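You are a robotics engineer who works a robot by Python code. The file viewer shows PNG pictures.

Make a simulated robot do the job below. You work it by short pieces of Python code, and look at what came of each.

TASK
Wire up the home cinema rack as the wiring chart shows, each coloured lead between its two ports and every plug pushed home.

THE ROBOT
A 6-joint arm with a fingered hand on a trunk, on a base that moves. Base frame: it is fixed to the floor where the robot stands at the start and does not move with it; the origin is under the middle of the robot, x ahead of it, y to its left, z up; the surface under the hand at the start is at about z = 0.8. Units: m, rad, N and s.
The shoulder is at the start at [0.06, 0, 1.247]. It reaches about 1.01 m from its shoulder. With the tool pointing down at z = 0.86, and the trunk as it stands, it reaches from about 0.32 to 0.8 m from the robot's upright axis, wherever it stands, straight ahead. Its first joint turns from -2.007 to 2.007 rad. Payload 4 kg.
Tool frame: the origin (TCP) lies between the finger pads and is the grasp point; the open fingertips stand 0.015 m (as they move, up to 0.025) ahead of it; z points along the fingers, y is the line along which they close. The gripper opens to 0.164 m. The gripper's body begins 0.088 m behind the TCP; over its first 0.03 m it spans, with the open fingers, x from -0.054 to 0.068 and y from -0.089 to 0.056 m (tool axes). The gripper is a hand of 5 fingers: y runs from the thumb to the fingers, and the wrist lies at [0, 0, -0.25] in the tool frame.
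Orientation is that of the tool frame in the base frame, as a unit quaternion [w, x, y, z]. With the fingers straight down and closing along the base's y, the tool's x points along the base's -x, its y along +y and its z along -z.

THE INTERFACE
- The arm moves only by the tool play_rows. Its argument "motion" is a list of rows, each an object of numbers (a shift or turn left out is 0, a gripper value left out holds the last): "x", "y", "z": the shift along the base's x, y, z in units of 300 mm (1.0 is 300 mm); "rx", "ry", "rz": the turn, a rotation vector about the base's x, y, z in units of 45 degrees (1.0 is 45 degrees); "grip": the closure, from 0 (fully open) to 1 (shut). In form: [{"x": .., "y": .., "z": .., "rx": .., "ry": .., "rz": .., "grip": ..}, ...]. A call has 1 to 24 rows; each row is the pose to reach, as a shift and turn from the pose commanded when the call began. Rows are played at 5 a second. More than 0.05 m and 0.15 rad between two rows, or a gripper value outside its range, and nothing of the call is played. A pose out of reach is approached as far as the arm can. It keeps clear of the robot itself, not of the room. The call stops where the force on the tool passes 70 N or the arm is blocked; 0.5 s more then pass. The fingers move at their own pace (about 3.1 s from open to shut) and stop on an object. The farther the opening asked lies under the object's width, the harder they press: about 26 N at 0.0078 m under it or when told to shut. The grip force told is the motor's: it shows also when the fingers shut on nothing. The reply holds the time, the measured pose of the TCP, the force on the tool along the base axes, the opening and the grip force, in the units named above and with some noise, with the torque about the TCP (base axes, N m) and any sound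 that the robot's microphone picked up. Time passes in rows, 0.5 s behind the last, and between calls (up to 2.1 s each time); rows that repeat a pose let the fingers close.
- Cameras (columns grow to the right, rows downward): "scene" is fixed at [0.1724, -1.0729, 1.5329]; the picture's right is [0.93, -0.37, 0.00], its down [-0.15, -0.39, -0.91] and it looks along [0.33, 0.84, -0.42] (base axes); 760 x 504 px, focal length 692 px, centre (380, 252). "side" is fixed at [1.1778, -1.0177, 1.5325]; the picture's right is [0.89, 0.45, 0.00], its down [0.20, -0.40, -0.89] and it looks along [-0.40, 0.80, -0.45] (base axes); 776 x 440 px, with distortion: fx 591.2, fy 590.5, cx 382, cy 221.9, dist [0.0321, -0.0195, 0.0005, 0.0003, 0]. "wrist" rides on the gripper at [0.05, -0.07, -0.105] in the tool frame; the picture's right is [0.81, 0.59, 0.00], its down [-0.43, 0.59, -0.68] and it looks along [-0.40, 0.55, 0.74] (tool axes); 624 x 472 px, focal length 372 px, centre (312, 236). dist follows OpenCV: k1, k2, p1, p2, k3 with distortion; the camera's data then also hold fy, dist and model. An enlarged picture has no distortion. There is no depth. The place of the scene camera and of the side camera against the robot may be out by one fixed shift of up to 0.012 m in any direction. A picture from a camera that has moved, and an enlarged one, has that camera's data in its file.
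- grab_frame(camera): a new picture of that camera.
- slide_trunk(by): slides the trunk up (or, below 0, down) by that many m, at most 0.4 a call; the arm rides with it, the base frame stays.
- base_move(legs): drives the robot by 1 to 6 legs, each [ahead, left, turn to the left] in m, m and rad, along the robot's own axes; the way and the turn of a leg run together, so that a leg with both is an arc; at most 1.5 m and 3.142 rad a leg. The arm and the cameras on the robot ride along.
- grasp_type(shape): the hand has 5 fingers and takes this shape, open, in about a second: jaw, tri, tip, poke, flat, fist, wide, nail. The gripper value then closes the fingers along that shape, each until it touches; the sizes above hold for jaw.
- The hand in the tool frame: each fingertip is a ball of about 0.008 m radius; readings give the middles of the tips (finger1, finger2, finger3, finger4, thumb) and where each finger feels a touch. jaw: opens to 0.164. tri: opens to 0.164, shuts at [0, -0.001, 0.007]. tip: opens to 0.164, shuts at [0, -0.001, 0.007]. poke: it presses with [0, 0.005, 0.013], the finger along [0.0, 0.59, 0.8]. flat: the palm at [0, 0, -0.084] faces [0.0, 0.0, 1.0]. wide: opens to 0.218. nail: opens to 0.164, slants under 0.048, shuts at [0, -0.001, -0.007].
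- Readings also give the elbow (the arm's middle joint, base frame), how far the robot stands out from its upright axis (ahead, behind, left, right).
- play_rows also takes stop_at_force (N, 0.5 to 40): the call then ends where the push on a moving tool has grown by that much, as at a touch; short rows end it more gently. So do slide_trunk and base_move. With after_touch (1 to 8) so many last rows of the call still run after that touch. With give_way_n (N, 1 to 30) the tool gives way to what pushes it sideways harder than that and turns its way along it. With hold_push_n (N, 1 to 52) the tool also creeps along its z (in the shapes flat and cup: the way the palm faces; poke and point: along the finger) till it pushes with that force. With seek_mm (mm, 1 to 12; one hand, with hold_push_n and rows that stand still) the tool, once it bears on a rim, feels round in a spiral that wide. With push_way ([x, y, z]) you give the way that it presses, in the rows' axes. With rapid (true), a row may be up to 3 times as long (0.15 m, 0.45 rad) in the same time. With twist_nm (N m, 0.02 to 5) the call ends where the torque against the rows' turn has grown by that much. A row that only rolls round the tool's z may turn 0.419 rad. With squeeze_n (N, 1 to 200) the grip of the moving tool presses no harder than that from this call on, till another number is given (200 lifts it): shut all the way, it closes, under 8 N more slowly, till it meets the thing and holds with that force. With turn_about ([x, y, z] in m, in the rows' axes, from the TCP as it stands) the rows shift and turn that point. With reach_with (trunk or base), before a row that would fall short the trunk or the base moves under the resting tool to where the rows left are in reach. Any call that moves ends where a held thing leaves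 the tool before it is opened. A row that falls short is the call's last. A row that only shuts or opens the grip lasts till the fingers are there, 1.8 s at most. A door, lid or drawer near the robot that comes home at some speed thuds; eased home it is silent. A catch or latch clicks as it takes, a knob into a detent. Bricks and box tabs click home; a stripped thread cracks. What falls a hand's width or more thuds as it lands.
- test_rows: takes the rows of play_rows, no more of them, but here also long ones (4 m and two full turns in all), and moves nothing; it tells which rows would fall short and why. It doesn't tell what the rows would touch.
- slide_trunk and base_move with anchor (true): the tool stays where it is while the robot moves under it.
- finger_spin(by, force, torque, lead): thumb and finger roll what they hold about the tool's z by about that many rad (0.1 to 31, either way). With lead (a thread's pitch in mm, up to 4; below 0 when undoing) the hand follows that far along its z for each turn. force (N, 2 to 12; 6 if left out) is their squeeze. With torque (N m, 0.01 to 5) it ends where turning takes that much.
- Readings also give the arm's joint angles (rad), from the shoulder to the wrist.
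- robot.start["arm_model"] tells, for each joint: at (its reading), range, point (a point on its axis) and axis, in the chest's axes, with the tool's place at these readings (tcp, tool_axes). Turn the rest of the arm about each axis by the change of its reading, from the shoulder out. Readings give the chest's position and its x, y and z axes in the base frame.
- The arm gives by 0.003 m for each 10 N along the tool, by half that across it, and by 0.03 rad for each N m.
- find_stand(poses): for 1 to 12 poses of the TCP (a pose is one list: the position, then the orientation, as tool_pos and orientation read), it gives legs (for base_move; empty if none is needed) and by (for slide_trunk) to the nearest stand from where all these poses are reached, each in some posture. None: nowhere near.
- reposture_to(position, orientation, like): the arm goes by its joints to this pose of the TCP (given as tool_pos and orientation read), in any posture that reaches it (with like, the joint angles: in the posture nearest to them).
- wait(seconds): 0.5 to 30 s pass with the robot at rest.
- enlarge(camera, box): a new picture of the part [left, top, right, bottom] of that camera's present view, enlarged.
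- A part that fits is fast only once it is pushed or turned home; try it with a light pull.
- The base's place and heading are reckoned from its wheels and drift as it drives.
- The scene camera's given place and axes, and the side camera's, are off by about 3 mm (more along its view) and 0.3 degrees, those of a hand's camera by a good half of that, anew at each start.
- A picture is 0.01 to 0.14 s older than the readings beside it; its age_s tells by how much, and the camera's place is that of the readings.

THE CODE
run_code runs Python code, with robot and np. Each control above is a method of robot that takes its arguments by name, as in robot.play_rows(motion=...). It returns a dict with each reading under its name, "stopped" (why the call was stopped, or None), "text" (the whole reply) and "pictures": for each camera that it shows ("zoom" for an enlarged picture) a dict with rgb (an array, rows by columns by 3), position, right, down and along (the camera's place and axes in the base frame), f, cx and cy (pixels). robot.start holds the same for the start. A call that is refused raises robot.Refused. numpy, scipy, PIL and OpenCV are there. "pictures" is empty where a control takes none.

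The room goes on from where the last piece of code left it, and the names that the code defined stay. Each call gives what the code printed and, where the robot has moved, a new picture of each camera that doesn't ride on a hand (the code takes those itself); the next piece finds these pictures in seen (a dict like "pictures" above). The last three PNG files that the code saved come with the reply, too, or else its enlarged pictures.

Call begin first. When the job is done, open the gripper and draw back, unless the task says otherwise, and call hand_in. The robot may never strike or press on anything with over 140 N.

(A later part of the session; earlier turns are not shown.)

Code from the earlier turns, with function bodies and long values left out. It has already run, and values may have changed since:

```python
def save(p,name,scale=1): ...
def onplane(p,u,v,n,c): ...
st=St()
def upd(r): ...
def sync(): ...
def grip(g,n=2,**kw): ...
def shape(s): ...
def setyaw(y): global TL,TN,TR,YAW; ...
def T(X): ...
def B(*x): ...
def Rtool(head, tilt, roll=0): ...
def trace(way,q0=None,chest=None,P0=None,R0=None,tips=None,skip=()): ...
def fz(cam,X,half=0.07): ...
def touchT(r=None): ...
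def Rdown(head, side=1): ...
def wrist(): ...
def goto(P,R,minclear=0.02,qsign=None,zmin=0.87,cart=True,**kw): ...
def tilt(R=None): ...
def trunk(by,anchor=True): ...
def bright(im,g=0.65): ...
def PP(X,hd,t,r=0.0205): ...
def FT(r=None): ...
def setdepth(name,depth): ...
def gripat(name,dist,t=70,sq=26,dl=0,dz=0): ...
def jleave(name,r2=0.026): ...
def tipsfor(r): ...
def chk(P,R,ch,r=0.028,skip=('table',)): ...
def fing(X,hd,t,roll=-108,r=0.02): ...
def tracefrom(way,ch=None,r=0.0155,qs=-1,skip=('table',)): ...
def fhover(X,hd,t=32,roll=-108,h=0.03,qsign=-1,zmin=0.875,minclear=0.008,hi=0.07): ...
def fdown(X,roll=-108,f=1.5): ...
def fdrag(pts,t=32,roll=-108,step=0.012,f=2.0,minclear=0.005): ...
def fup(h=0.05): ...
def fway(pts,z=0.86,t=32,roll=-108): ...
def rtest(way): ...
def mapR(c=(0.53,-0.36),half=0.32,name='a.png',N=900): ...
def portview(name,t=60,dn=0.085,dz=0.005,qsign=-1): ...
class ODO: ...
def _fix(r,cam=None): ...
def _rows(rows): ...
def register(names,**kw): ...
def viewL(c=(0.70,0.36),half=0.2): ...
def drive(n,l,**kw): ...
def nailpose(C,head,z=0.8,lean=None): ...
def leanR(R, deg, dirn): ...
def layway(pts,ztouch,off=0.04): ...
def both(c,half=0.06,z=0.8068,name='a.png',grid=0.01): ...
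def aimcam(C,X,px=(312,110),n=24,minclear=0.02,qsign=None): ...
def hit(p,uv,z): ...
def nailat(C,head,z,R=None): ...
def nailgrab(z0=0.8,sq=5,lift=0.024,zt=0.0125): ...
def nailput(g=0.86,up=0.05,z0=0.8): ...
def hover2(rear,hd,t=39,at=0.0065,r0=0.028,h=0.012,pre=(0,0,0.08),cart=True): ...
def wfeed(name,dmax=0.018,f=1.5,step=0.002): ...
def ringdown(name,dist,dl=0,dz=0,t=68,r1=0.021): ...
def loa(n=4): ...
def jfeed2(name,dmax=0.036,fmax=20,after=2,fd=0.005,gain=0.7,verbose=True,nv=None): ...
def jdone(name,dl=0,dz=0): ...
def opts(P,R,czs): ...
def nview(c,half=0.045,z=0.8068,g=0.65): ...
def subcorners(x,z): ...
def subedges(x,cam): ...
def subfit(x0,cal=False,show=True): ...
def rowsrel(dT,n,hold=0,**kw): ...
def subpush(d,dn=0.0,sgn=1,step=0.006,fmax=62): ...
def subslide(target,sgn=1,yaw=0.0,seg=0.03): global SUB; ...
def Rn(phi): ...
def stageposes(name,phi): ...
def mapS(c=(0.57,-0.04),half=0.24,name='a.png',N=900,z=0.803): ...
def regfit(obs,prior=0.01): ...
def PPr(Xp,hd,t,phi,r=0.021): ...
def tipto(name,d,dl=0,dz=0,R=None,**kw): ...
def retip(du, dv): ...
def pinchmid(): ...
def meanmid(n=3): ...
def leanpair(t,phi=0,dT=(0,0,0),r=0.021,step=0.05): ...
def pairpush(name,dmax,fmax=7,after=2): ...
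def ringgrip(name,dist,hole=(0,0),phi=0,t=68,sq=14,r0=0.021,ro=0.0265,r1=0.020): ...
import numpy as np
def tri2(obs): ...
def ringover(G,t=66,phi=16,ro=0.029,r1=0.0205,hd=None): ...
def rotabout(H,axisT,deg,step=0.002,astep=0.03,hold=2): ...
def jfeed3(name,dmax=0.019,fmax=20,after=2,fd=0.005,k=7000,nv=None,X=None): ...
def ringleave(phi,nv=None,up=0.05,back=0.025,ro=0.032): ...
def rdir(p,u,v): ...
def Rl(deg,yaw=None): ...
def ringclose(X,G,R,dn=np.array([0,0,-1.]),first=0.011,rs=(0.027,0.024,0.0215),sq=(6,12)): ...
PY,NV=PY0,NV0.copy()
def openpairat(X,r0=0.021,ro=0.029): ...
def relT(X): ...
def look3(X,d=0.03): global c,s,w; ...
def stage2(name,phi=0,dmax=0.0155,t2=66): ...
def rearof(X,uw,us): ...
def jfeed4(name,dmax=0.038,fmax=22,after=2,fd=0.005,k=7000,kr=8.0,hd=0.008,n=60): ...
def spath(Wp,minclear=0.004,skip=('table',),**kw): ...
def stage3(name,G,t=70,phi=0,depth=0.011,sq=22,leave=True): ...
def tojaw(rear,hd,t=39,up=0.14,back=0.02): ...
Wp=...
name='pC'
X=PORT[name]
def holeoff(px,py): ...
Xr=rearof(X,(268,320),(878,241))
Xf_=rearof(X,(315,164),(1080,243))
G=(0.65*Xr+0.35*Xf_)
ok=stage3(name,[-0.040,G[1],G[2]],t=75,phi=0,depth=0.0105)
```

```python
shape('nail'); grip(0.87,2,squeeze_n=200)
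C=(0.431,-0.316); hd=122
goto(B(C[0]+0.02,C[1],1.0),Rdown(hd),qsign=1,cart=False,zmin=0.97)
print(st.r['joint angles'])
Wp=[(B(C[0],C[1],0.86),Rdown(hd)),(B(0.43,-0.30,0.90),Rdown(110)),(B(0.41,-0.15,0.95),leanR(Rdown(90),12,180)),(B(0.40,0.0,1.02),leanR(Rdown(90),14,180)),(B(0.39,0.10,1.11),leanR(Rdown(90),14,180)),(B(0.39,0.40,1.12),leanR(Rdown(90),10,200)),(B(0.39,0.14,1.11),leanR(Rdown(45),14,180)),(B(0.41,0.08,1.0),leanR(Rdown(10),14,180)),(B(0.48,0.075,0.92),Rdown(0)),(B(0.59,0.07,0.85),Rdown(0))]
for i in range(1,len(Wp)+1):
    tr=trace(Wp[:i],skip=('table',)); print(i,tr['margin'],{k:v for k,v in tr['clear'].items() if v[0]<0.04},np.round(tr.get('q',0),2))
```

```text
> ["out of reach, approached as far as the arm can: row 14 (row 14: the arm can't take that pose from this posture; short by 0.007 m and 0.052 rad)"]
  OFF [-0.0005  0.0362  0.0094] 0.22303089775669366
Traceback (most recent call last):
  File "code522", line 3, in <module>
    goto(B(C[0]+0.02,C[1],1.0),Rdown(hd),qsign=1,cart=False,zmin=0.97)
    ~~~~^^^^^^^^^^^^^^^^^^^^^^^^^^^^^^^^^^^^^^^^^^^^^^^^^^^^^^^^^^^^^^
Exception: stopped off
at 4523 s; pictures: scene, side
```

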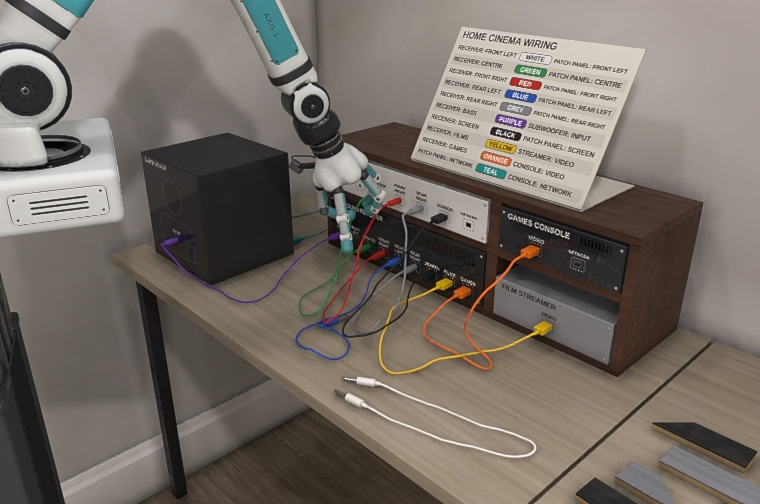

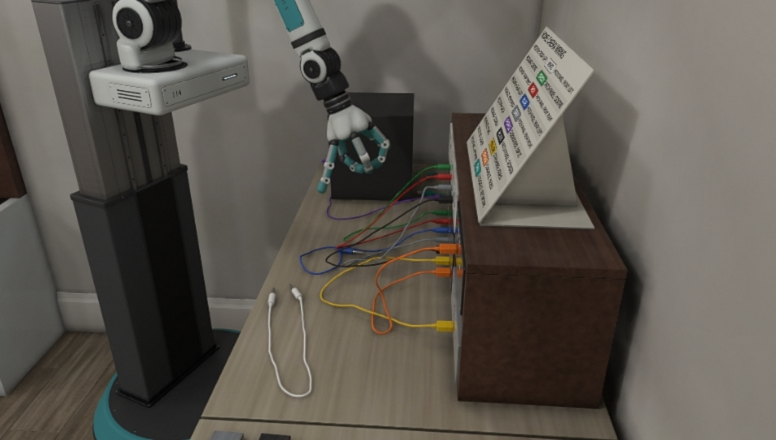

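```python
sync(); print(T(st.P),st.r['joint angles'],tilt())
import inspect
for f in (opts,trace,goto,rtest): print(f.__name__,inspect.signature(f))
print([(j.get('range')) for j in robot.start['arm_model']['joints']] if 'joints' in robot.start['arm_model'] else robot.start['arm_model'])
for hd_,pp in ((122,(0.45,-0.316,1.0)),(122,(0.431,-0.316,0.81)),(0,(0.59,0.07,0.81))):
    print(hd_,opts(B(*pp),Rdown(hd_)))
```

```text
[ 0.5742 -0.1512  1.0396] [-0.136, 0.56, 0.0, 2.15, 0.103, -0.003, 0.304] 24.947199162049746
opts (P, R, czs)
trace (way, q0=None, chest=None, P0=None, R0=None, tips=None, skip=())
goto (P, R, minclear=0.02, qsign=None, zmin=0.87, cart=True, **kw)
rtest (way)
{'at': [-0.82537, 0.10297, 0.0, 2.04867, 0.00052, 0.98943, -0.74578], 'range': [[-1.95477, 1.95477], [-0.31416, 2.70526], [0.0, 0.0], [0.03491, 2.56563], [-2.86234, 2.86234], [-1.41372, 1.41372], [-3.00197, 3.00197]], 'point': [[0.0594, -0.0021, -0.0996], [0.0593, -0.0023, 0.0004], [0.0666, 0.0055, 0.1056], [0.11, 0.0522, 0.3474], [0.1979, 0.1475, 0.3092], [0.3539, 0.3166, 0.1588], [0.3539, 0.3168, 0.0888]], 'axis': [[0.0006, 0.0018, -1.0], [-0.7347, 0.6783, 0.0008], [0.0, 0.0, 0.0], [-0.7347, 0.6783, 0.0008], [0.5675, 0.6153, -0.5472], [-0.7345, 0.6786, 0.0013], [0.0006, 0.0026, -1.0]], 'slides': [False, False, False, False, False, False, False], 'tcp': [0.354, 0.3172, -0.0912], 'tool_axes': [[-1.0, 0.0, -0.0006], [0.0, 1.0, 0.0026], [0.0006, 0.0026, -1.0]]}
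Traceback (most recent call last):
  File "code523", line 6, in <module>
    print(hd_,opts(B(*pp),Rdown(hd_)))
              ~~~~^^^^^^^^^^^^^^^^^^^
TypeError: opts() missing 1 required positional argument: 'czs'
at 4523 s; pictures: scene, side
```

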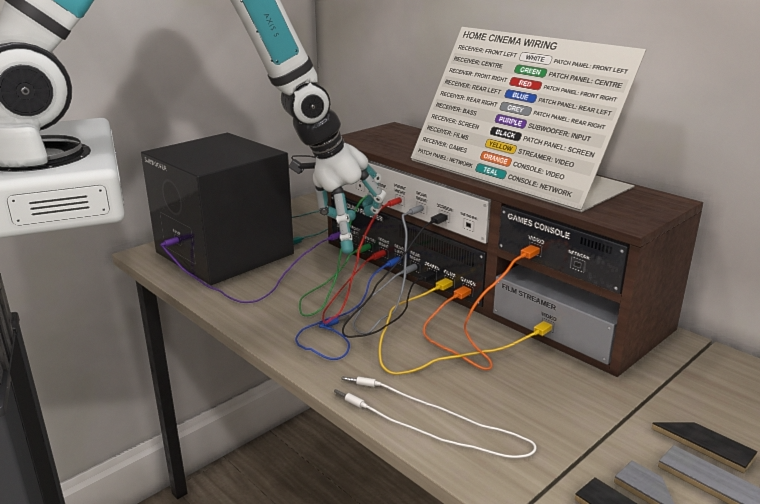

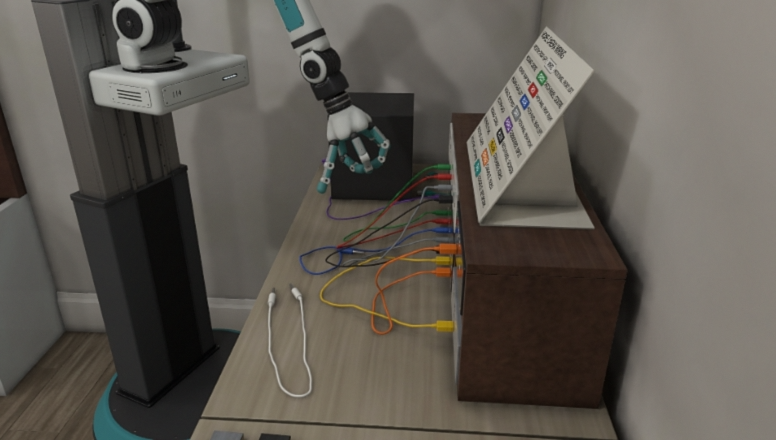

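```python
for hd_,pp in ((122,(0.45,-0.316,1.0)),(122,(0.431,-0.316,0.81)),(0,(0.59,0.07,0.81))):
    print(hd_,opts(B(*pp),Rdown(hd_),[1.34]))
goto(B(C[0]+0.02,C[1],1.0),Rdown(hd),qsign=1,cart=False,zmin=0.97)
print(st.r['joint angles'],T(st.P))
```

```text
1.34 [(0.63, [0.26, 0.7, 0.0, 1.93, -0.0, 0.51, -1.19], {})]
122 None
1.34 [(0.83, [0.28, 1.16, 0.0, 1.74, -0.0, 0.24, -1.22], {})]
122 None
1.34 [(1.01, [-0.56, 1.24, 0.0, 1.5, -0.0, 0.4, 1.75], {'sub': (0.02, 'cam'), 'rack': (0.055, 'tip'), 'pl_rBASS': (0.029, 'tip'), 'pl_rC': (0.058, 'knuckle')})]
0 None
[0.262, 0.7, 0.0, 1.934, 0.003, 0.506, -1.203] [ 0.451 -0.316  1.   ]
at 4527 s; pictures: scene, side
```

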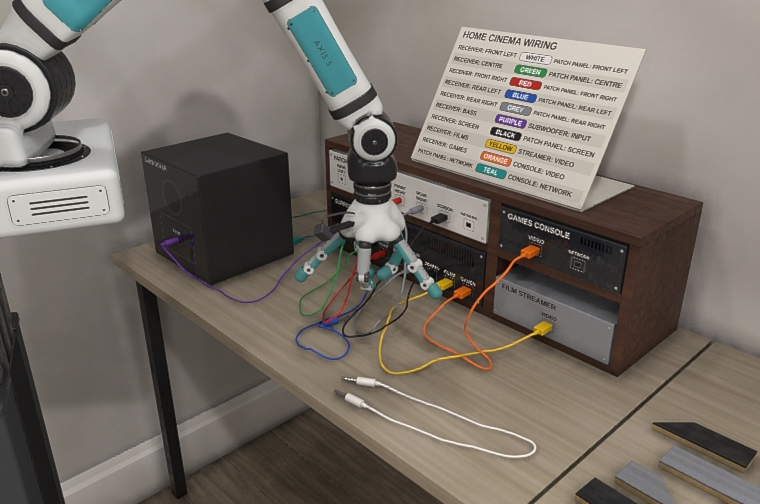

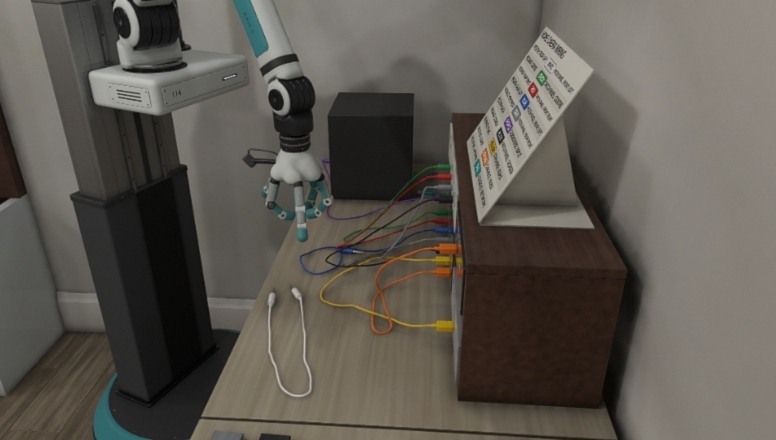

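```python
Wp=[(B(C[0],C[1],0.86),Rdown(hd)),(B(0.43,-0.30,0.90),Rdown(110)),(B(0.41,-0.15,0.95),leanR(Rdown(90),10,180)),(B(0.40,0.0,1.03),leanR(Rdown(90),12,180)),(B(0.39,0.08,1.11),leanR(Rdown(90),10,180)),(B(0.39,0.40,1.12),leanR(Rdown(90),0.1,200)),(B(0.39,0.14,1.11),leanR(Rdown(45),10,180)),(B(0.41,0.06,1.05),leanR(Rdown(10),10,180)),(B(0.48,0.06,0.92),leanR(Rdown(0),6,180)),(B(0.58,0.065,0.85),Rdown(0))]
for i in range(1,len(Wp)+1):
    tr=trace(Wp[:i],skip=('table',)); print(i,tr['margin'],{k:v for k,v in tr['clear'].items() if v[0]<0.04},[(k,np.round(v,2)) for k,v in tr.items() if k not in('margin','clear')][:3])
nailat(C,hd,0.86); w=nview(C)
```

```text
1 0.64 {} [('q', array([ 0.28,  1.03,  0.  ,  1.83, -0.  ,  0.28, -1.22])), ('maxstep', np.float64(0.04)), ('err', np.float64(0.0))]
2 0.64 {} [('q', array([ 0.26,  0.91,  0.  ,  1.92, -0.  ,  0.3 , -0.98])), ('maxstep', np.float64(0.06)), ('err', np.float64(0.0))]
3 0.44 {} [('q', array([-0.08,  0.74,  0.  ,  2.13, -0.12,  0.44, -0.19])), ('maxstep', np.float64(0.13)), ('err', np.float64(0.0))]
4 0.32 {} [('q', array([-0.45,  0.5 ,  0.  ,  2.25,  0.02,  0.61,  0.05])), ('maxstep', np.float64(0.13)), ('err', np.float64(0.0))]
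5 0.28 {} [('q', array([-0.66,  0.27,  0.  ,  2.28,  0.07,  0.76,  0.23])), ('maxstep', np.float64(0.13)), ('err', np.float64(0.0))]
6 0.28 {'lwall': (0.034, 'tip')} [('q', array([-1.29,  0.56,  0.  ,  1.77, -0.  ,  0.82,  0.91])), ('maxstep', np.float64(0.13)), ('err', np.float64(0.0))]
7 0.28 {'lwall': (0.034, 'tip')} [('q', array([-0.8 ,  0.31,  0.  ,  2.21,  0.1 ,  0.78,  1.13])), ('maxstep', np.float64(0.13)), ('err', np.float64(0.0))]
8 0.28 {'sub': (0.009, 'tip'), 'lwall': (0.034, 'tip')} [('q', array([-0.59,  0.45,  0.  ,  2.23,  0.06,  0.63,  1.56])), ('maxstep', np.float64(0.13)), ('err', np.float64(0.0))]
9 0.28 {'sub': (0.009, 'tip'), 'lwall': (0.034, 'tip')} [('q', array([-0.57,  0.86,  0.  ,  1.96,  0.04,  0.42,  1.72])), ('maxstep', np.float64(0.13)), ('err', np.float64(0.0))]
10 0.28 {'sub': (0.009, 'tip'), 'lwall': (0.034, 'tip'), 'pl_rBASS': (0.038, 'tip')} [('q', array([-0.55,  1.13,  0.  ,  1.61, -0.  ,  0.4 ,  1.75])), ('maxstep', np.float64(0.13)), ('err', np.float64(0.0))]
at 4530 s; pictures: scene, side, a.png
```

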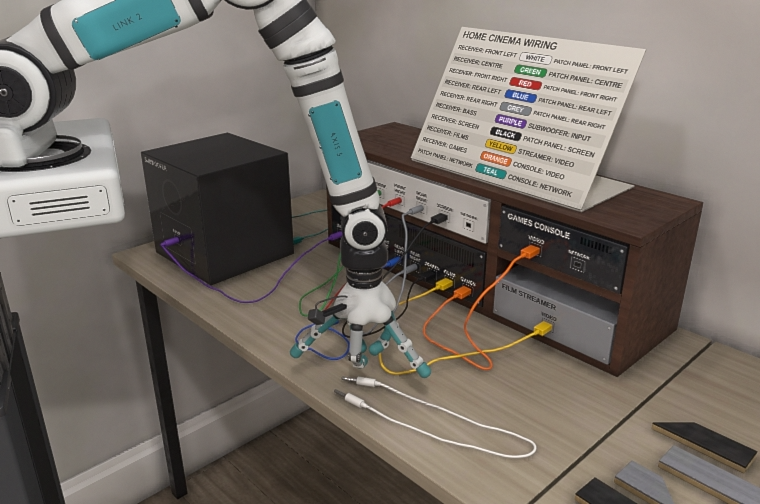

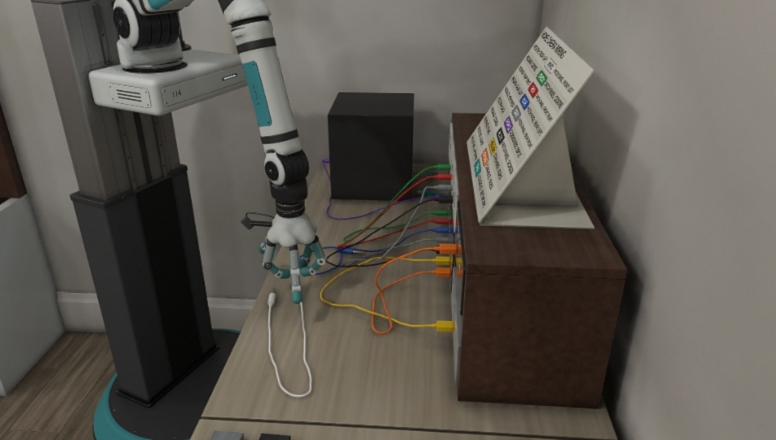

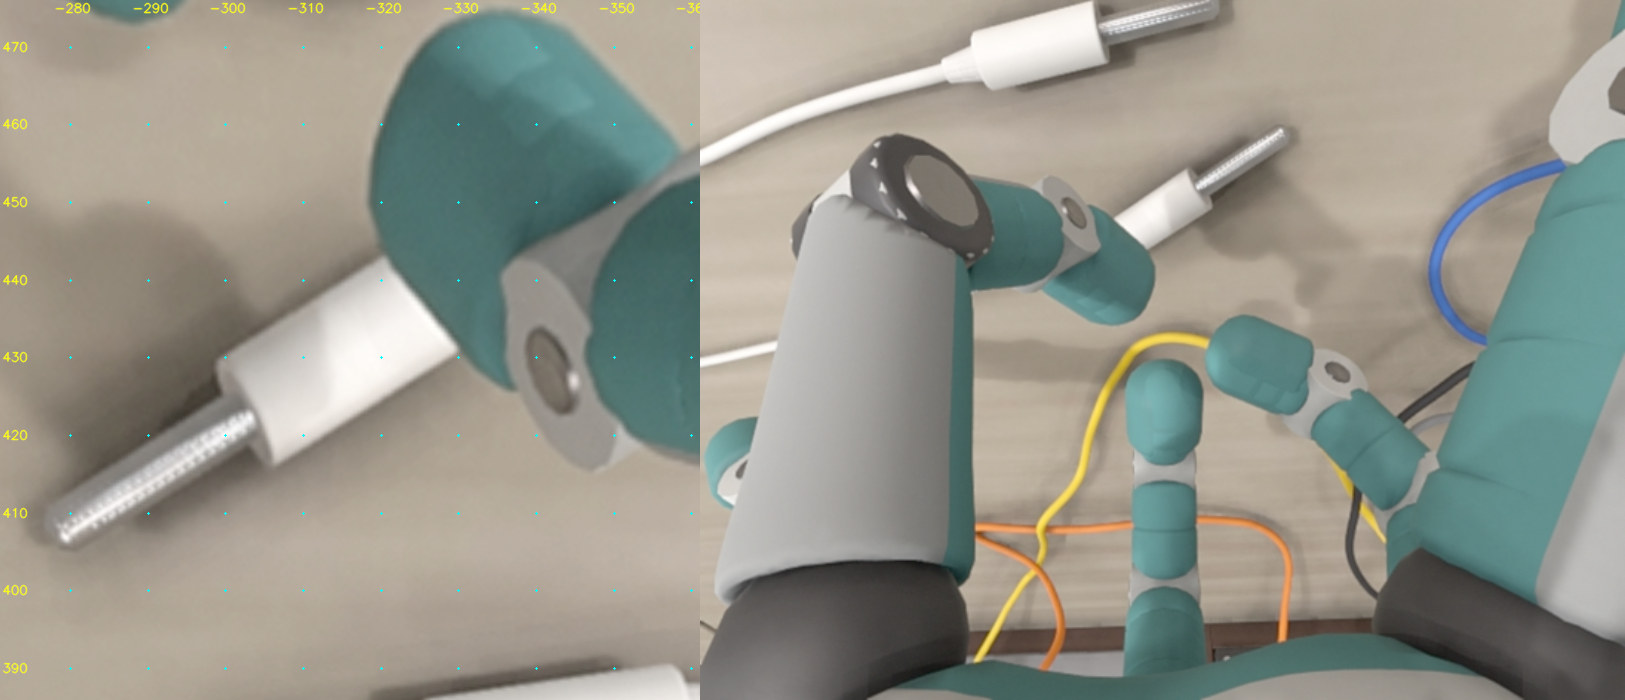

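```python
C=(0.432,-0.3162)
nailat(C,hd,0.83); nailgrab(0.8)
r=upd(robot.play_rows(motion=[{'grip':1.0}]*2,squeeze_n=9)); print(r['opening'],r['grip_force'],touchT())
save(wrist()['rgb'],'a.png')
```

```text
down [-1.   0.2  2.5] [0.8111 0.8083 0.8076 0.8101 0.8075] [3, 5]
0.0153 4.2 [-0.1 -0.1  3.4] [1, 2, 3, 4, 5] None
0.0153 4.9 [-0.4  0.2 -0.1] {2: [0.4316, -0.3058, 0.8293], 3: [0.442, -0.3205, 0.8308], 5: [0.4258, -0.3211, 0.8301]} None
0.0144 9.2 {2: [0.4332, -0.306, 0.831], 3: [0.4418, -0.3196, 0.8306], 5: [0.426, -0.3201, 0.8292]}
at 4542 s; pictures: scene, side, a.png
```

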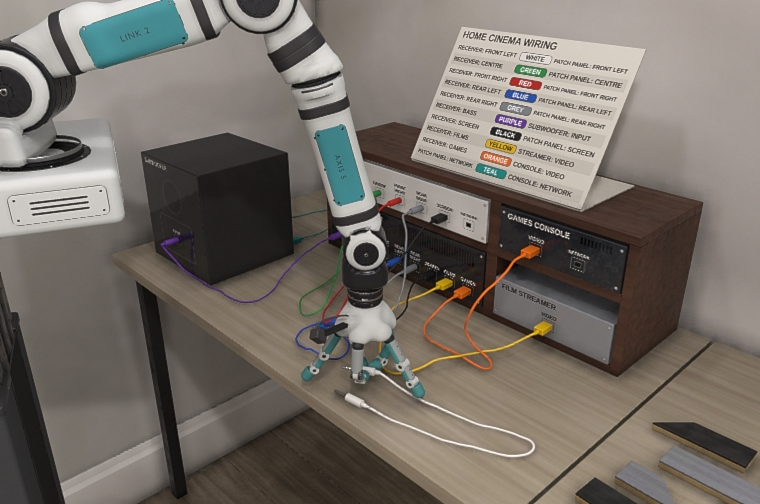

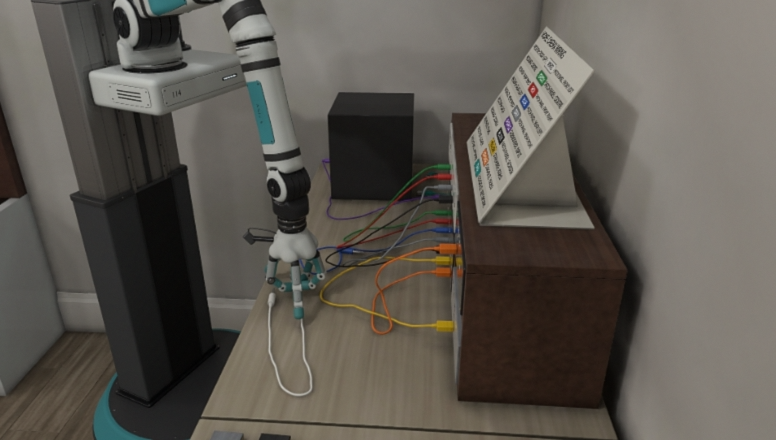

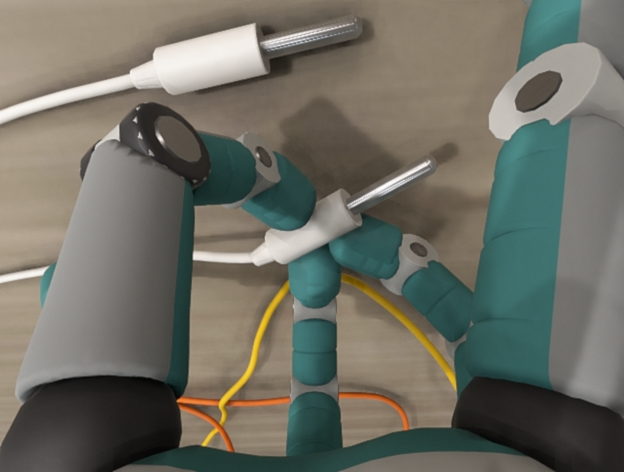

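```python
spath([(B(0.43,-0.30,0.90),Rdown(110)),(B(0.41,-0.15,0.95),leanR(Rdown(90),10,180)),(B(0.40,0.0,1.03),leanR(Rdown(90),12,180)),(B(0.39,0.08,1.11),leanR(Rdown(90),10,180))],step=0.012)
```

```text
[-0.7 -0.6  0.2] [2, 3, 5]  | [-0. -1.  0.] [2, 3, 5]  | [ 0.3  0.8 -0.4] [2, 3, 5]  | [-0.  -0.1  0.2] [2, 3, 5]  |
at 4554 s; pictures: scene, side
```

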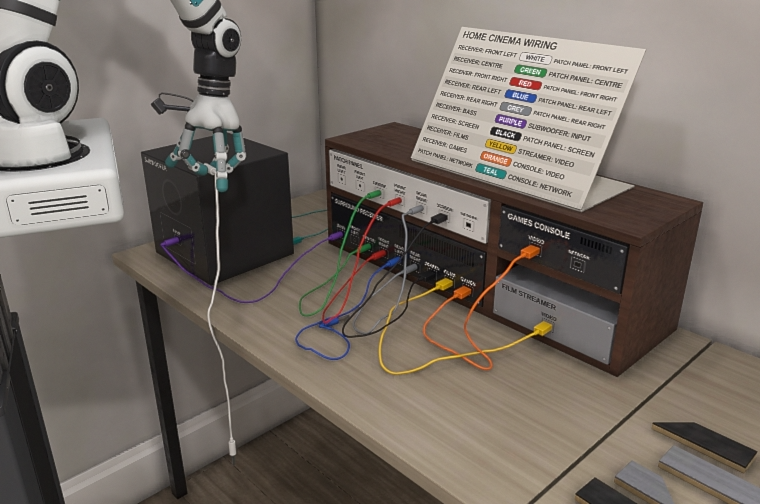

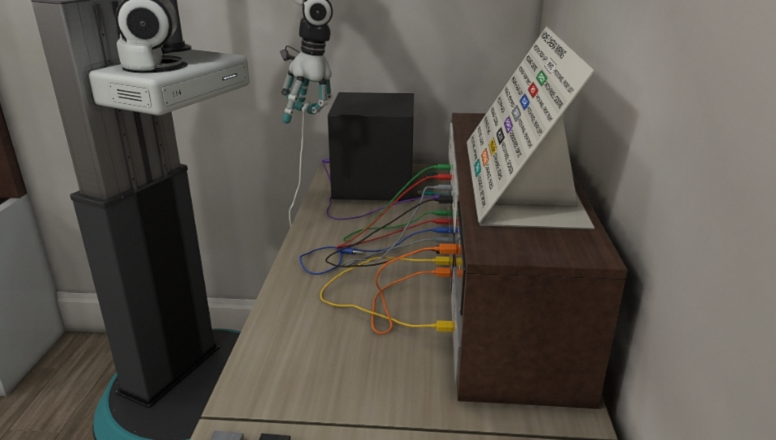

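```python
print(st.r['text'][:1500])
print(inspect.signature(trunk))
for z in (1.40,1.5,1.58):
    for lean in (0,30,60):
        R=leanR(Rdown(90),lean+0.01,0); print(z,lean); opts(B(0.42,0.05,z),R,[1.34,1.45,1.55])
```

```text
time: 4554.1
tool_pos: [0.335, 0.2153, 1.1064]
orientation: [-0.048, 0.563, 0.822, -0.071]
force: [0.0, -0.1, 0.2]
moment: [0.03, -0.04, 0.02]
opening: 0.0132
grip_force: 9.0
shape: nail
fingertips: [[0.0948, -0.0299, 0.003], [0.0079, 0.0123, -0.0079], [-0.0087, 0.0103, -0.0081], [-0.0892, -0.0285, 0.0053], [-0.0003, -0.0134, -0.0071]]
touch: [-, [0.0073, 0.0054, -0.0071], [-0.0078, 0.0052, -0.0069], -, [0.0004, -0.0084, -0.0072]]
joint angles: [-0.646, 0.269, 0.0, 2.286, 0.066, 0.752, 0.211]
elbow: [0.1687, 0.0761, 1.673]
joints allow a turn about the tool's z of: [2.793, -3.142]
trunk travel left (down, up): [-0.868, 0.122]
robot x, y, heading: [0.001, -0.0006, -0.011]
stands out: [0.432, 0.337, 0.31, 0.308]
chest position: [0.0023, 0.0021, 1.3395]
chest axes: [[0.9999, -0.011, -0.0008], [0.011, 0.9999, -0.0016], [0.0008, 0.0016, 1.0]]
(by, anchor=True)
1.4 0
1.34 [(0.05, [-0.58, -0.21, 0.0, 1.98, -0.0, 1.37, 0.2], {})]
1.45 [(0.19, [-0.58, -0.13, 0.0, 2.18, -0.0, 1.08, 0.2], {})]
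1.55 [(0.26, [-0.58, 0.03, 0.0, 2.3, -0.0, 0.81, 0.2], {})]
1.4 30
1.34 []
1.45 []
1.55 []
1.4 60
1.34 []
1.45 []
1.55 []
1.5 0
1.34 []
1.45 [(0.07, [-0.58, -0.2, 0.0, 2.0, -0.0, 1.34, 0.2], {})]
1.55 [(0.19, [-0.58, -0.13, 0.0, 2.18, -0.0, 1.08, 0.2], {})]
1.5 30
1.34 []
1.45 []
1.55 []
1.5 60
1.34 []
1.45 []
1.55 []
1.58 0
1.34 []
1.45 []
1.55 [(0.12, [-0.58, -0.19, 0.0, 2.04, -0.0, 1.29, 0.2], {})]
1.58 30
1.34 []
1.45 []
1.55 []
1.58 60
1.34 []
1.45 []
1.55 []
at 4554 s; pictures: none, as the robot has not moved
```

```python
S=fz('scene',B(0.34,0.08,0.47),0.12); save(bright(S['rgb'],0.7),'a.png')
Sc=robot.grab_frame(camera='scene')['pictures']['scene']
print(T(onplane(Sc,232,447,TN,0.338)), T(onplane(Sc,210,320,TN,0.343)))
for l in (0.08,-0.1,-0.25):
  for lean,dr in ((0.01,0),(20,0),(40,0),(20,-90),(40,-90),(60,-90),(40,-45),(40,90),(60,90)):
    R=leanR(Rdown(90),lean,dr); print(l,lean,dr,end=' '); opts(B(0.42,l,1.58),R,[1.455])
```

```text
[0.338  0.0117 0.5308] [0.343  0.0522 0.8261]
0.08 0.01 0 1.455 []
0.08 20 0 1.455 []
0.08 40 0 1.455 []
0.08 20 -90 1.455 []
0.08 40 -90 1.455 []
0.08 60 -90 1.455 []
0.08 40 -45 1.455 []
0.08 40 90 1.455 []
0.08 60 90 1.455 []
-0.1 0.01 0 1.455 []
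-0.1 20 0 1.455 []
-0.1 40 0 1.455 []
-0.1 20 -90 1.455 []
-0.1 40 -90 1.455 []
-0.1 60 -90 1.455 []
-0.1 40 -45 1.455 []
-0.1 40 90 1.455 []
-0.1 60 90 1.455 []
-0.25 0.01 0 1.455 []
-0.25 20 0 1.455 [(0.07, [0.31, -0.25, 0.0, 1.89, 0.23, 1.23, -0.74], {})]
-0.25 40 0 1.455 []
-0.25 20 -90 1.455 [(0.05, [-0.01, -0.16, 0.0, 1.81, -0.33, 1.37, -0.32], {}), (0.05, [-0.01, -0.16, 0.0, 1.81, 2.81, -1.37, 2.82], {})]
-0.25 40 -90 1.455 [(0.1, [-0.2, -0.21, 0.0, 1.97, -0.71, 1.31, -0.02], {})]
-0.25 60 -90 1.455 [(0.04, [-0.35, -0.19, 0.0, 2.12, -1.08, 1.37, 0.3], {}), (0.04, [-0.35, -0.19, 0.0, 2.12, 2.06, -1.37, -2.84], {})]
-0.25 40 -45 1.455 []
-0.25 40 90 1.455 []
-0.25 60 90 1.455 []
at 4557 s; pictures: a.png
```

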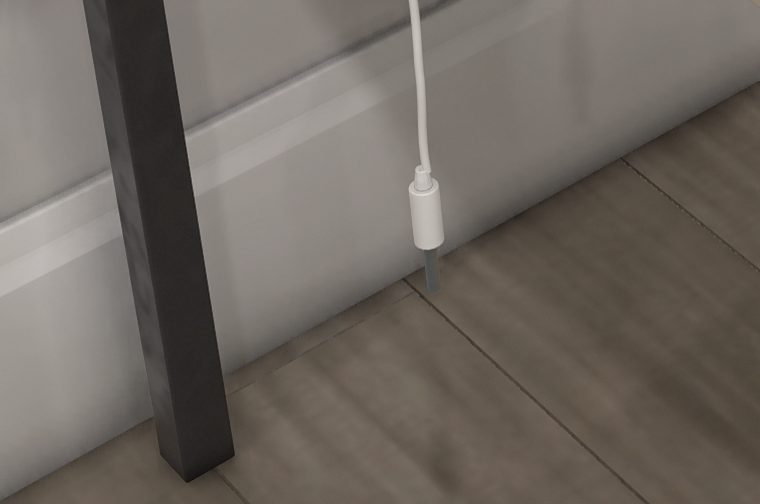

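```python
for hd_,rear in ((-80,(0.42,-0.27)),(-60,(0.42,-0.27)),(-90,(0.40,-0.25))):
    print(hd_,end=' '); opts(*PP((rear[0],rear[1],0.808),hd_,39,0.025),[1.34])
Wp=[(B(0.38,-0.10,1.11),leanR(Rdown(90),8,180)),(B(0.38,-0.30,1.13),Rdown(90)),(B(0.38,-0.32,1.30),Rdown(90)),(B(0.40,-0.32,1.42),leanR(Rdown(90),10,-30))]
for i in range(1,len(Wp)+1):
    tr=trace(Wp[:i],skip=('table',)); print(i,tr['margin'],{k:v for k,v in tr['clear'].items() if v[0]<0.04},np.round(tr['q'],2))
print(rtest(Wp))
opts(B(0.41,-0.32,1.55),leanR(Rdown(90),14,-30),[1.455])
```

```text
-80 1.34 [(0.56, [-0.08, 1.22, 0.0, 2.0, -2.12, 0.72, -1.15], {}), (0.56, [-0.08, 1.22, 0.0, 2.0, 1.02, -0.72, 1.99], {})]
-60 1.34 [(0.47, [0.02, 1.22, 0.0, 2.09, 0.55, -0.82, 2.03], {}), (0.27, [0.02, 1.22, 0.0, 2.09, -2.59, 0.82, -1.11], {})]
-90 1.34 [(0.56, [-0.15, 1.22, 0.0, 2.0, -1.89, 0.7, -1.14], {}), (0.56, [-0.15, 1.22, 0.0, 2.0, 1.25, -0.7, 2.0], {})]
1 0.21 {} [-0.17  0.22  0.    2.35 -0.05  0.71 -0.18]
2 0.21 {} [ 0.33  0.29  0.    2.16 -0.    0.69 -0.71]
3 0.21 {} [ 0.37  0.05  0.    1.97 -0.    1.12 -0.74]
4 0.18 {} [ 0.36 -0.09  0.    1.83  0.04  1.23 -0.74]
every row is in reach
fingertips at the last pose, as now bent (base frame): [[0.426, -0.077, 1.401], [0.495, -0.142, 1.426], [0.499, -0.157, 1.427], [0.493, -0.248, 1.415], [0.473, -0.159, 1.423]]
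1.455 [(0.19, [0.35, -0.12, 0.0, 1.83, 0.05, 1.19, -0.74], {})]
at 4557 s; pictures: scene, side
```

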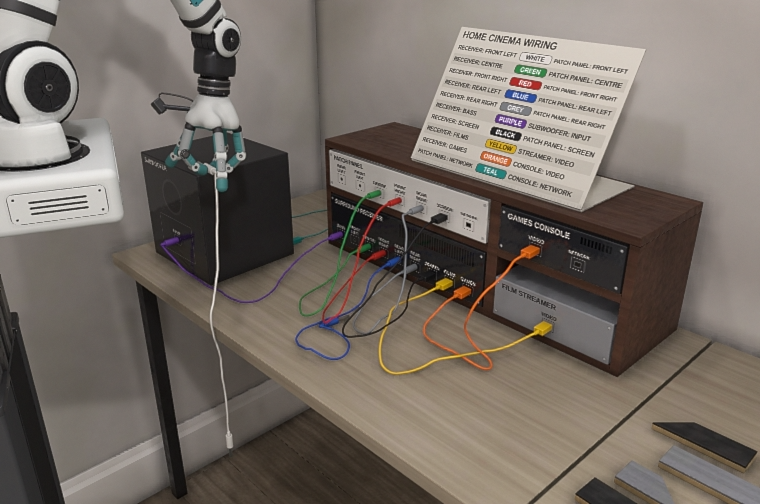

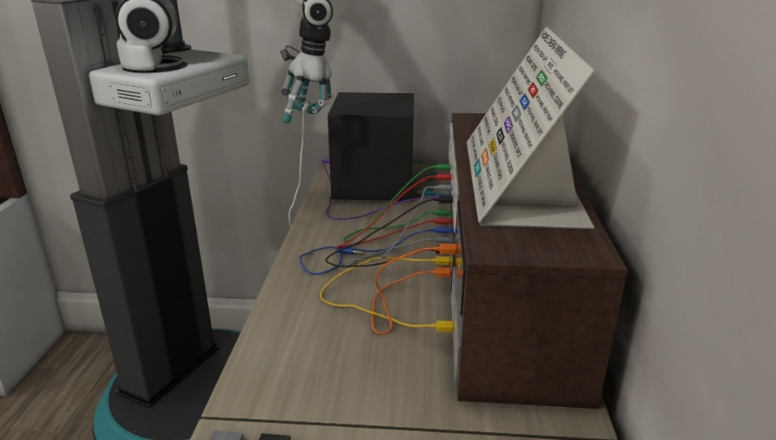

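```python
spath([(B(0.375,-0.10,1.13),leanR(Rdown(90),8,180)),(B(0.375,-0.30,1.18),Rdown(90)),(B(0.375,-0.32,1.30),Rdown(90))],step=0.008)
r=trunk(0.115) if False else upd(robot.slide_trunk(by=0.11)); sync()
print(T(st.P),touchT(),st.r['chest position'],FT())
```

```text
[ 0.1 -0.5  0. ] [2, 3, 5]  | [ 0.1  0.3 -0.4] [2, 3, 5]  | [0.4 0.3 0. ] [2, 3, 5]  | 
[ 0.3745 -0.3187  1.4068] {2: [0.3809, -0.3108, 1.414], 3: [0.3805, -0.3257, 1.414], 5: [0.367, -0.3177, 1.4146]} [0.0018, 0.001, 1.4493] [ 0.1482  0.447  -0.68  ]
at 4575 s; pictures: scene, side
```

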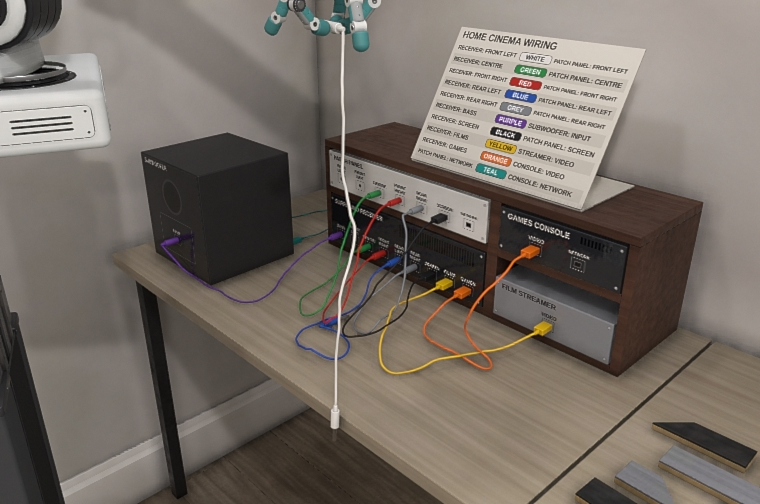

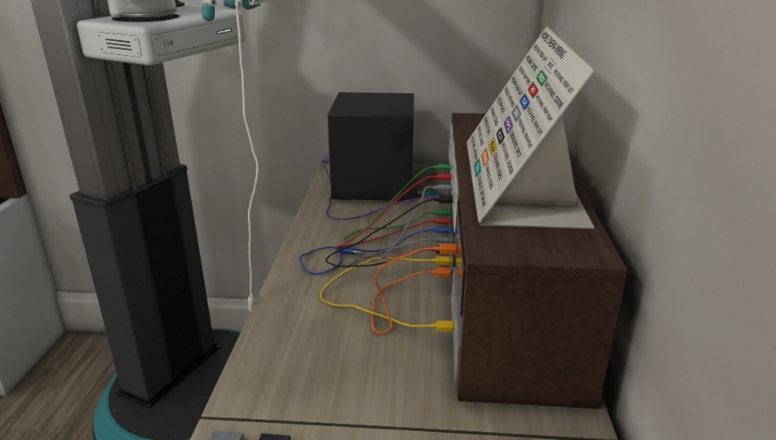

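```python
spath([(B(0.372,-0.32,1.485),Rdown(90))],step=0.005)
robot.wait(seconds=1)
spath([(B(0.415,-0.32,1.485),Rdown(90))],step=0.003)
robot.wait(seconds=2)
a=fz('scene',B(0.41,-0.34,0.85),0.09); b=fz('side',B(0.41,-0.34,0.85),0.09)
save(np.hstack([a['rgb'][:440],b['rgb']]),'a.png')
```

```text
[-0.5  0.2 -0.8] [2, 3, 5]  | 
[ 0.5 -0.2 -1. ] [2, 3, 5]  | 
Traceback (most recent call last):
  File "code532", line 6, in <module>
    save(np.hstack([a['rgb'][:440],b['rgb']]),'a.png')
         ~~~~~~~~~^^^^^^^^^^^^^^^^^^^^^^^^^^^
ValueError: all the input array dimensions except for the concatenation axis must match exactly, but along dimension 0, the array at index 0 has size 440 and the array at index 1 has size 443
at 4586 s; pictures: scene, side, 5315_zoom.png, 5316_zoom.png
```

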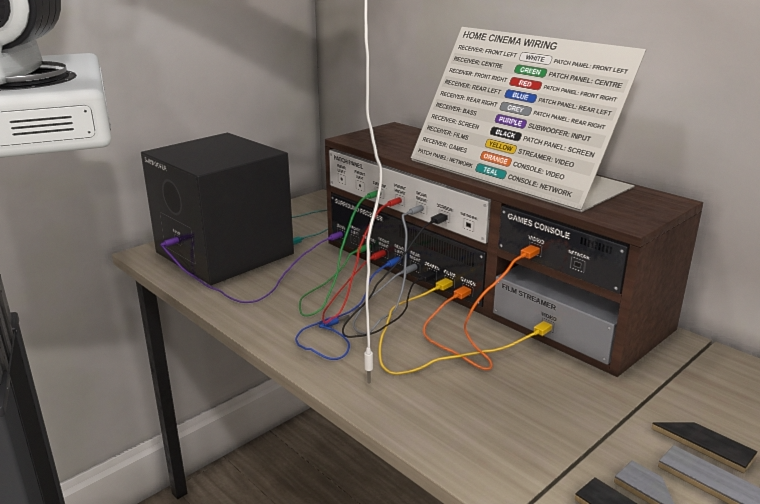

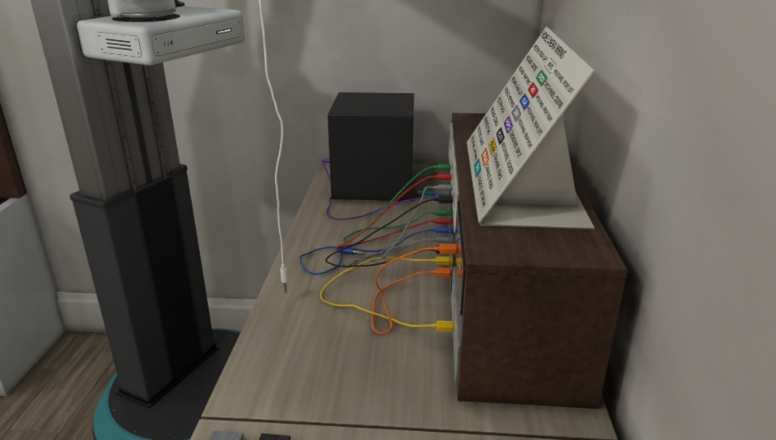

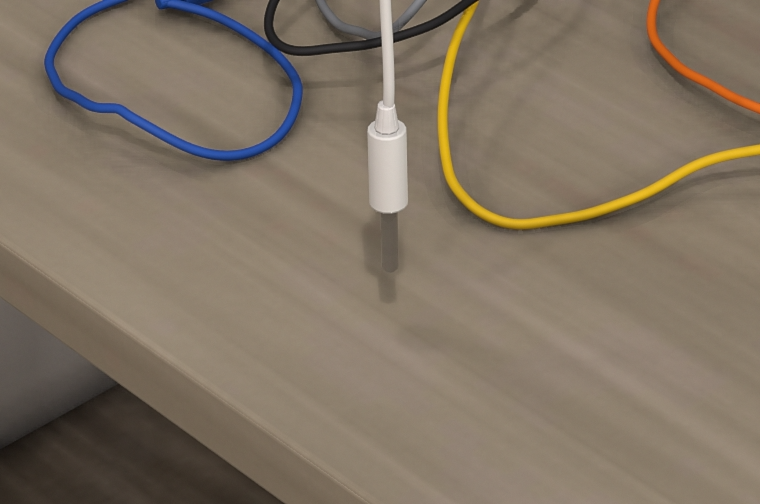

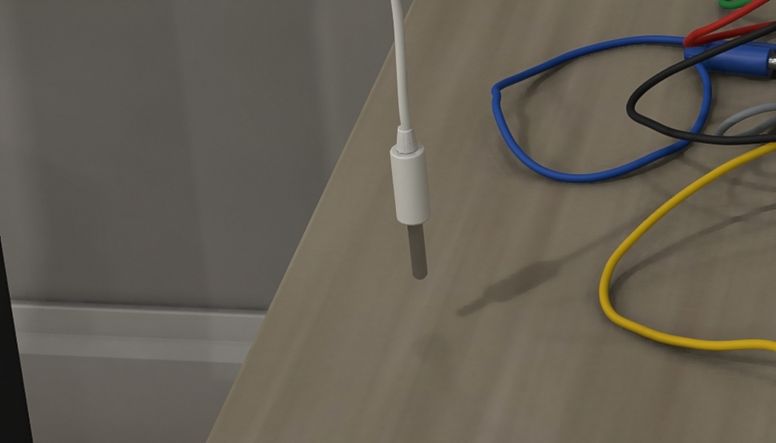

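```python
spath([(B(0.44,-0.31,1.482),Rdown(90))],step=0.003); robot.wait(seconds=1.5)
spath([(B(0.44,-0.31,1.460),Rdown(90)),(B(0.425,-0.265,1.43),Rdown(90)),(B(0.405,-0.21,1.37),Rdown(90))],step=0.005)
mapS((0.50,-0.25),0.18,'a.png')
```

```text
[ 0.7 -0.3 -0.7] [2, 3, 5]  | 
[-0.6 -0.3 -0.3] [2, 3, 5]  | [ 0.   0.3 -0.7] [2, 3, 5]  | [-0.6  0.7 -0.2] [2, 3, 5]  |
at 4599 s; pictures: scene, side, a.png
```

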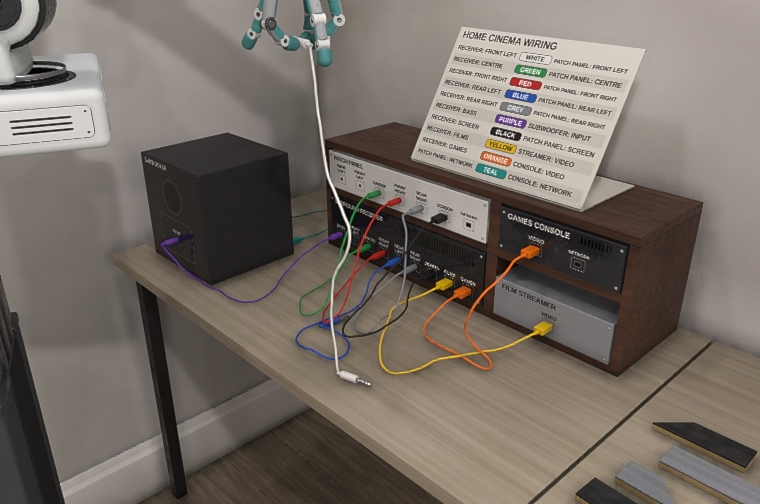

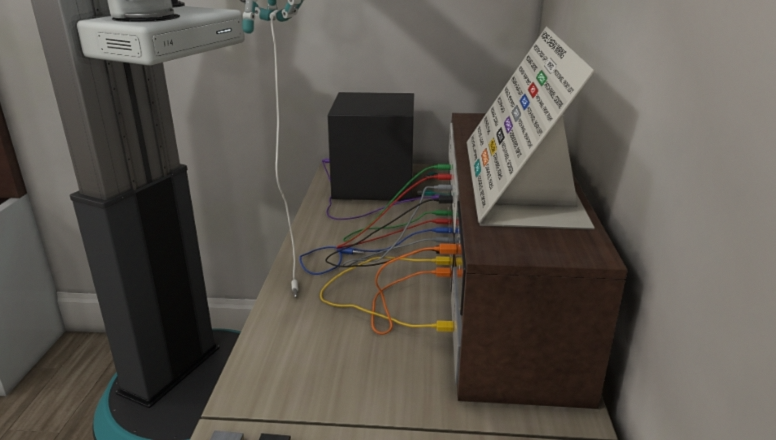

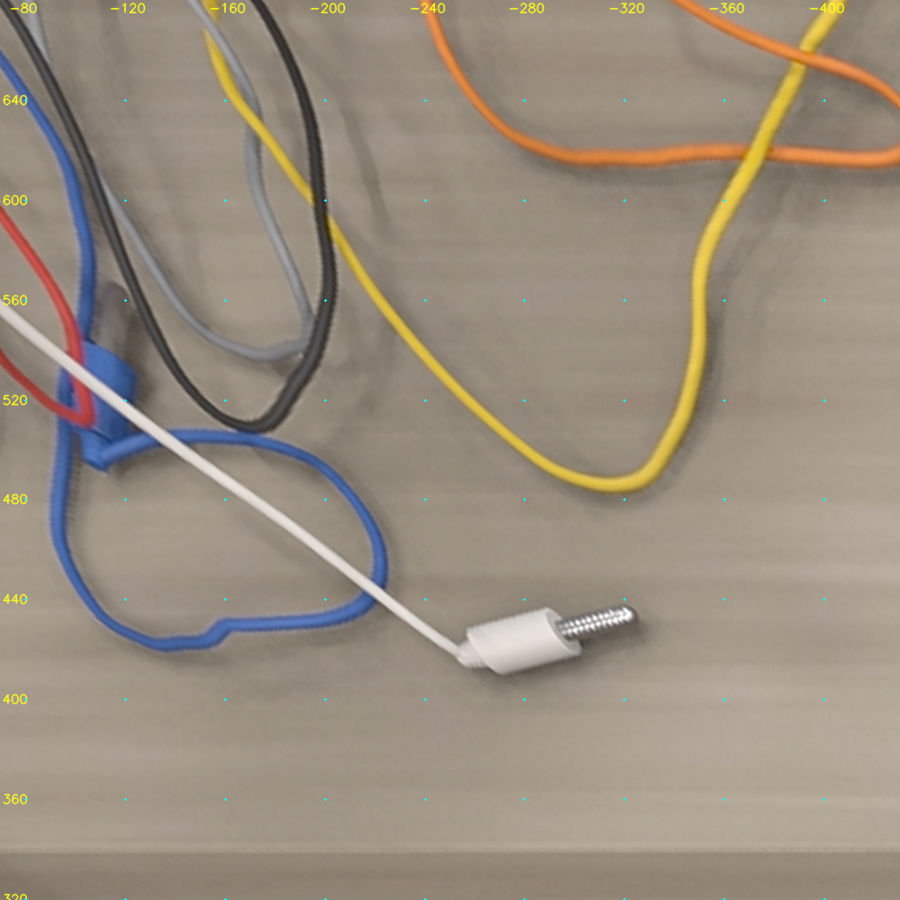

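```python
Wp=[(B(0.40,-0.13,1.31),Rdown(90))]; print(rtest(Wp)[:80] if isinstance(rtest(Wp),str) else '')
spath(Wp,step=0.008)
trunk(-0.11); print(st.r['chest position'],T(st.P),touchT())
Wp=[(B(0.40,-0.03,1.24),Rdown(70)),(B(0.40,0.07,1.14),leanR(Rdown(30),5,180))]
rtest(Wp); spath(Wp,step=0.008)
```

```text
every row is in reach
fingertips at the last pose, as now bent (base frame): [[0
[-0.7 -0.4 -0.2] [2, 3, 5]  | 
None []
chest [0.00301, 0.00012, 1.3411] [-0.07, -0.182, 0.0, 2.187, 0.007, 1.129, -0.312]
[0.00301, 0.00012, 1.3411] [ 0.4007 -0.1296  1.3109] {2: [0.4073, -0.122, 1.3186], 3: [0.4051, -0.1376, 1.3187], 5: [0.3928, -0.1299, 1.3192]}
[0.5 0.2 0.6] [2, 3, 5]  | [ 0.2  0.1 -0.6] [2, 3, 5]  |
at 4615 s; pictures: scene, side
```

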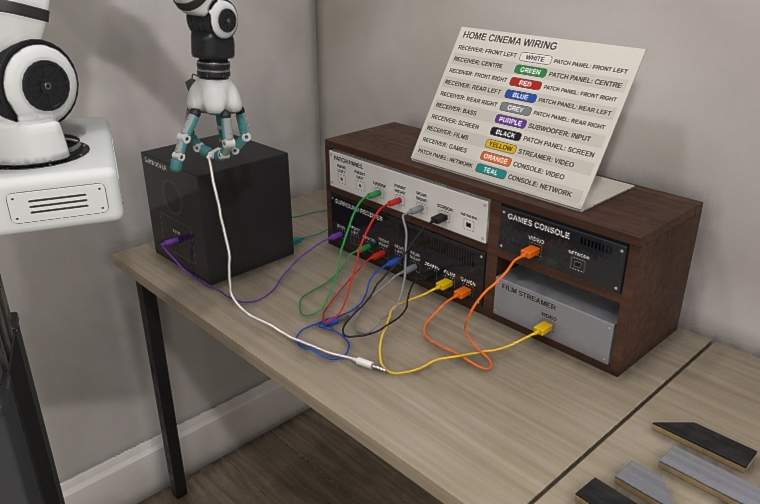

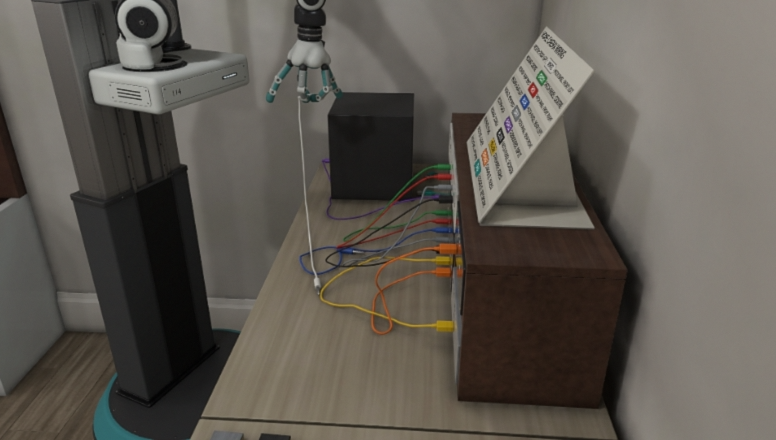

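```python
Wp=[(B(0.42,0.07,1.10),leanR(Rdown(5),8,180)),(B(0.46,0.07,1.02),leanR(Rdown(0),8,180)),(B(0.52,0.068,0.93),leanR(Rdown(0),5,180)),(B(0.575,0.065,0.85),Rdown(0))]
tr=trace(Wp,skip=('table',)); print(tr['margin'],{k:v for k,v in tr['clear'].items() if v[0]<0.04})
spath(Wp,step=0.008)
save(wrist()['rgb'],'a.png')
```

```text
0.26 {'sub': (0.023, 'cam')}
[ 0.   0.1 -0.7] [2, 3, 5]  | [-0.1 -0.1 -0.6] [2, 3, 5]  | [-0.2  0.2  0.2] [2, 3, 5]  | [ 0.6  0.5 -0.8] [2, 3, 5]  |
at 4626 s; pictures: scene, side, a.png
```

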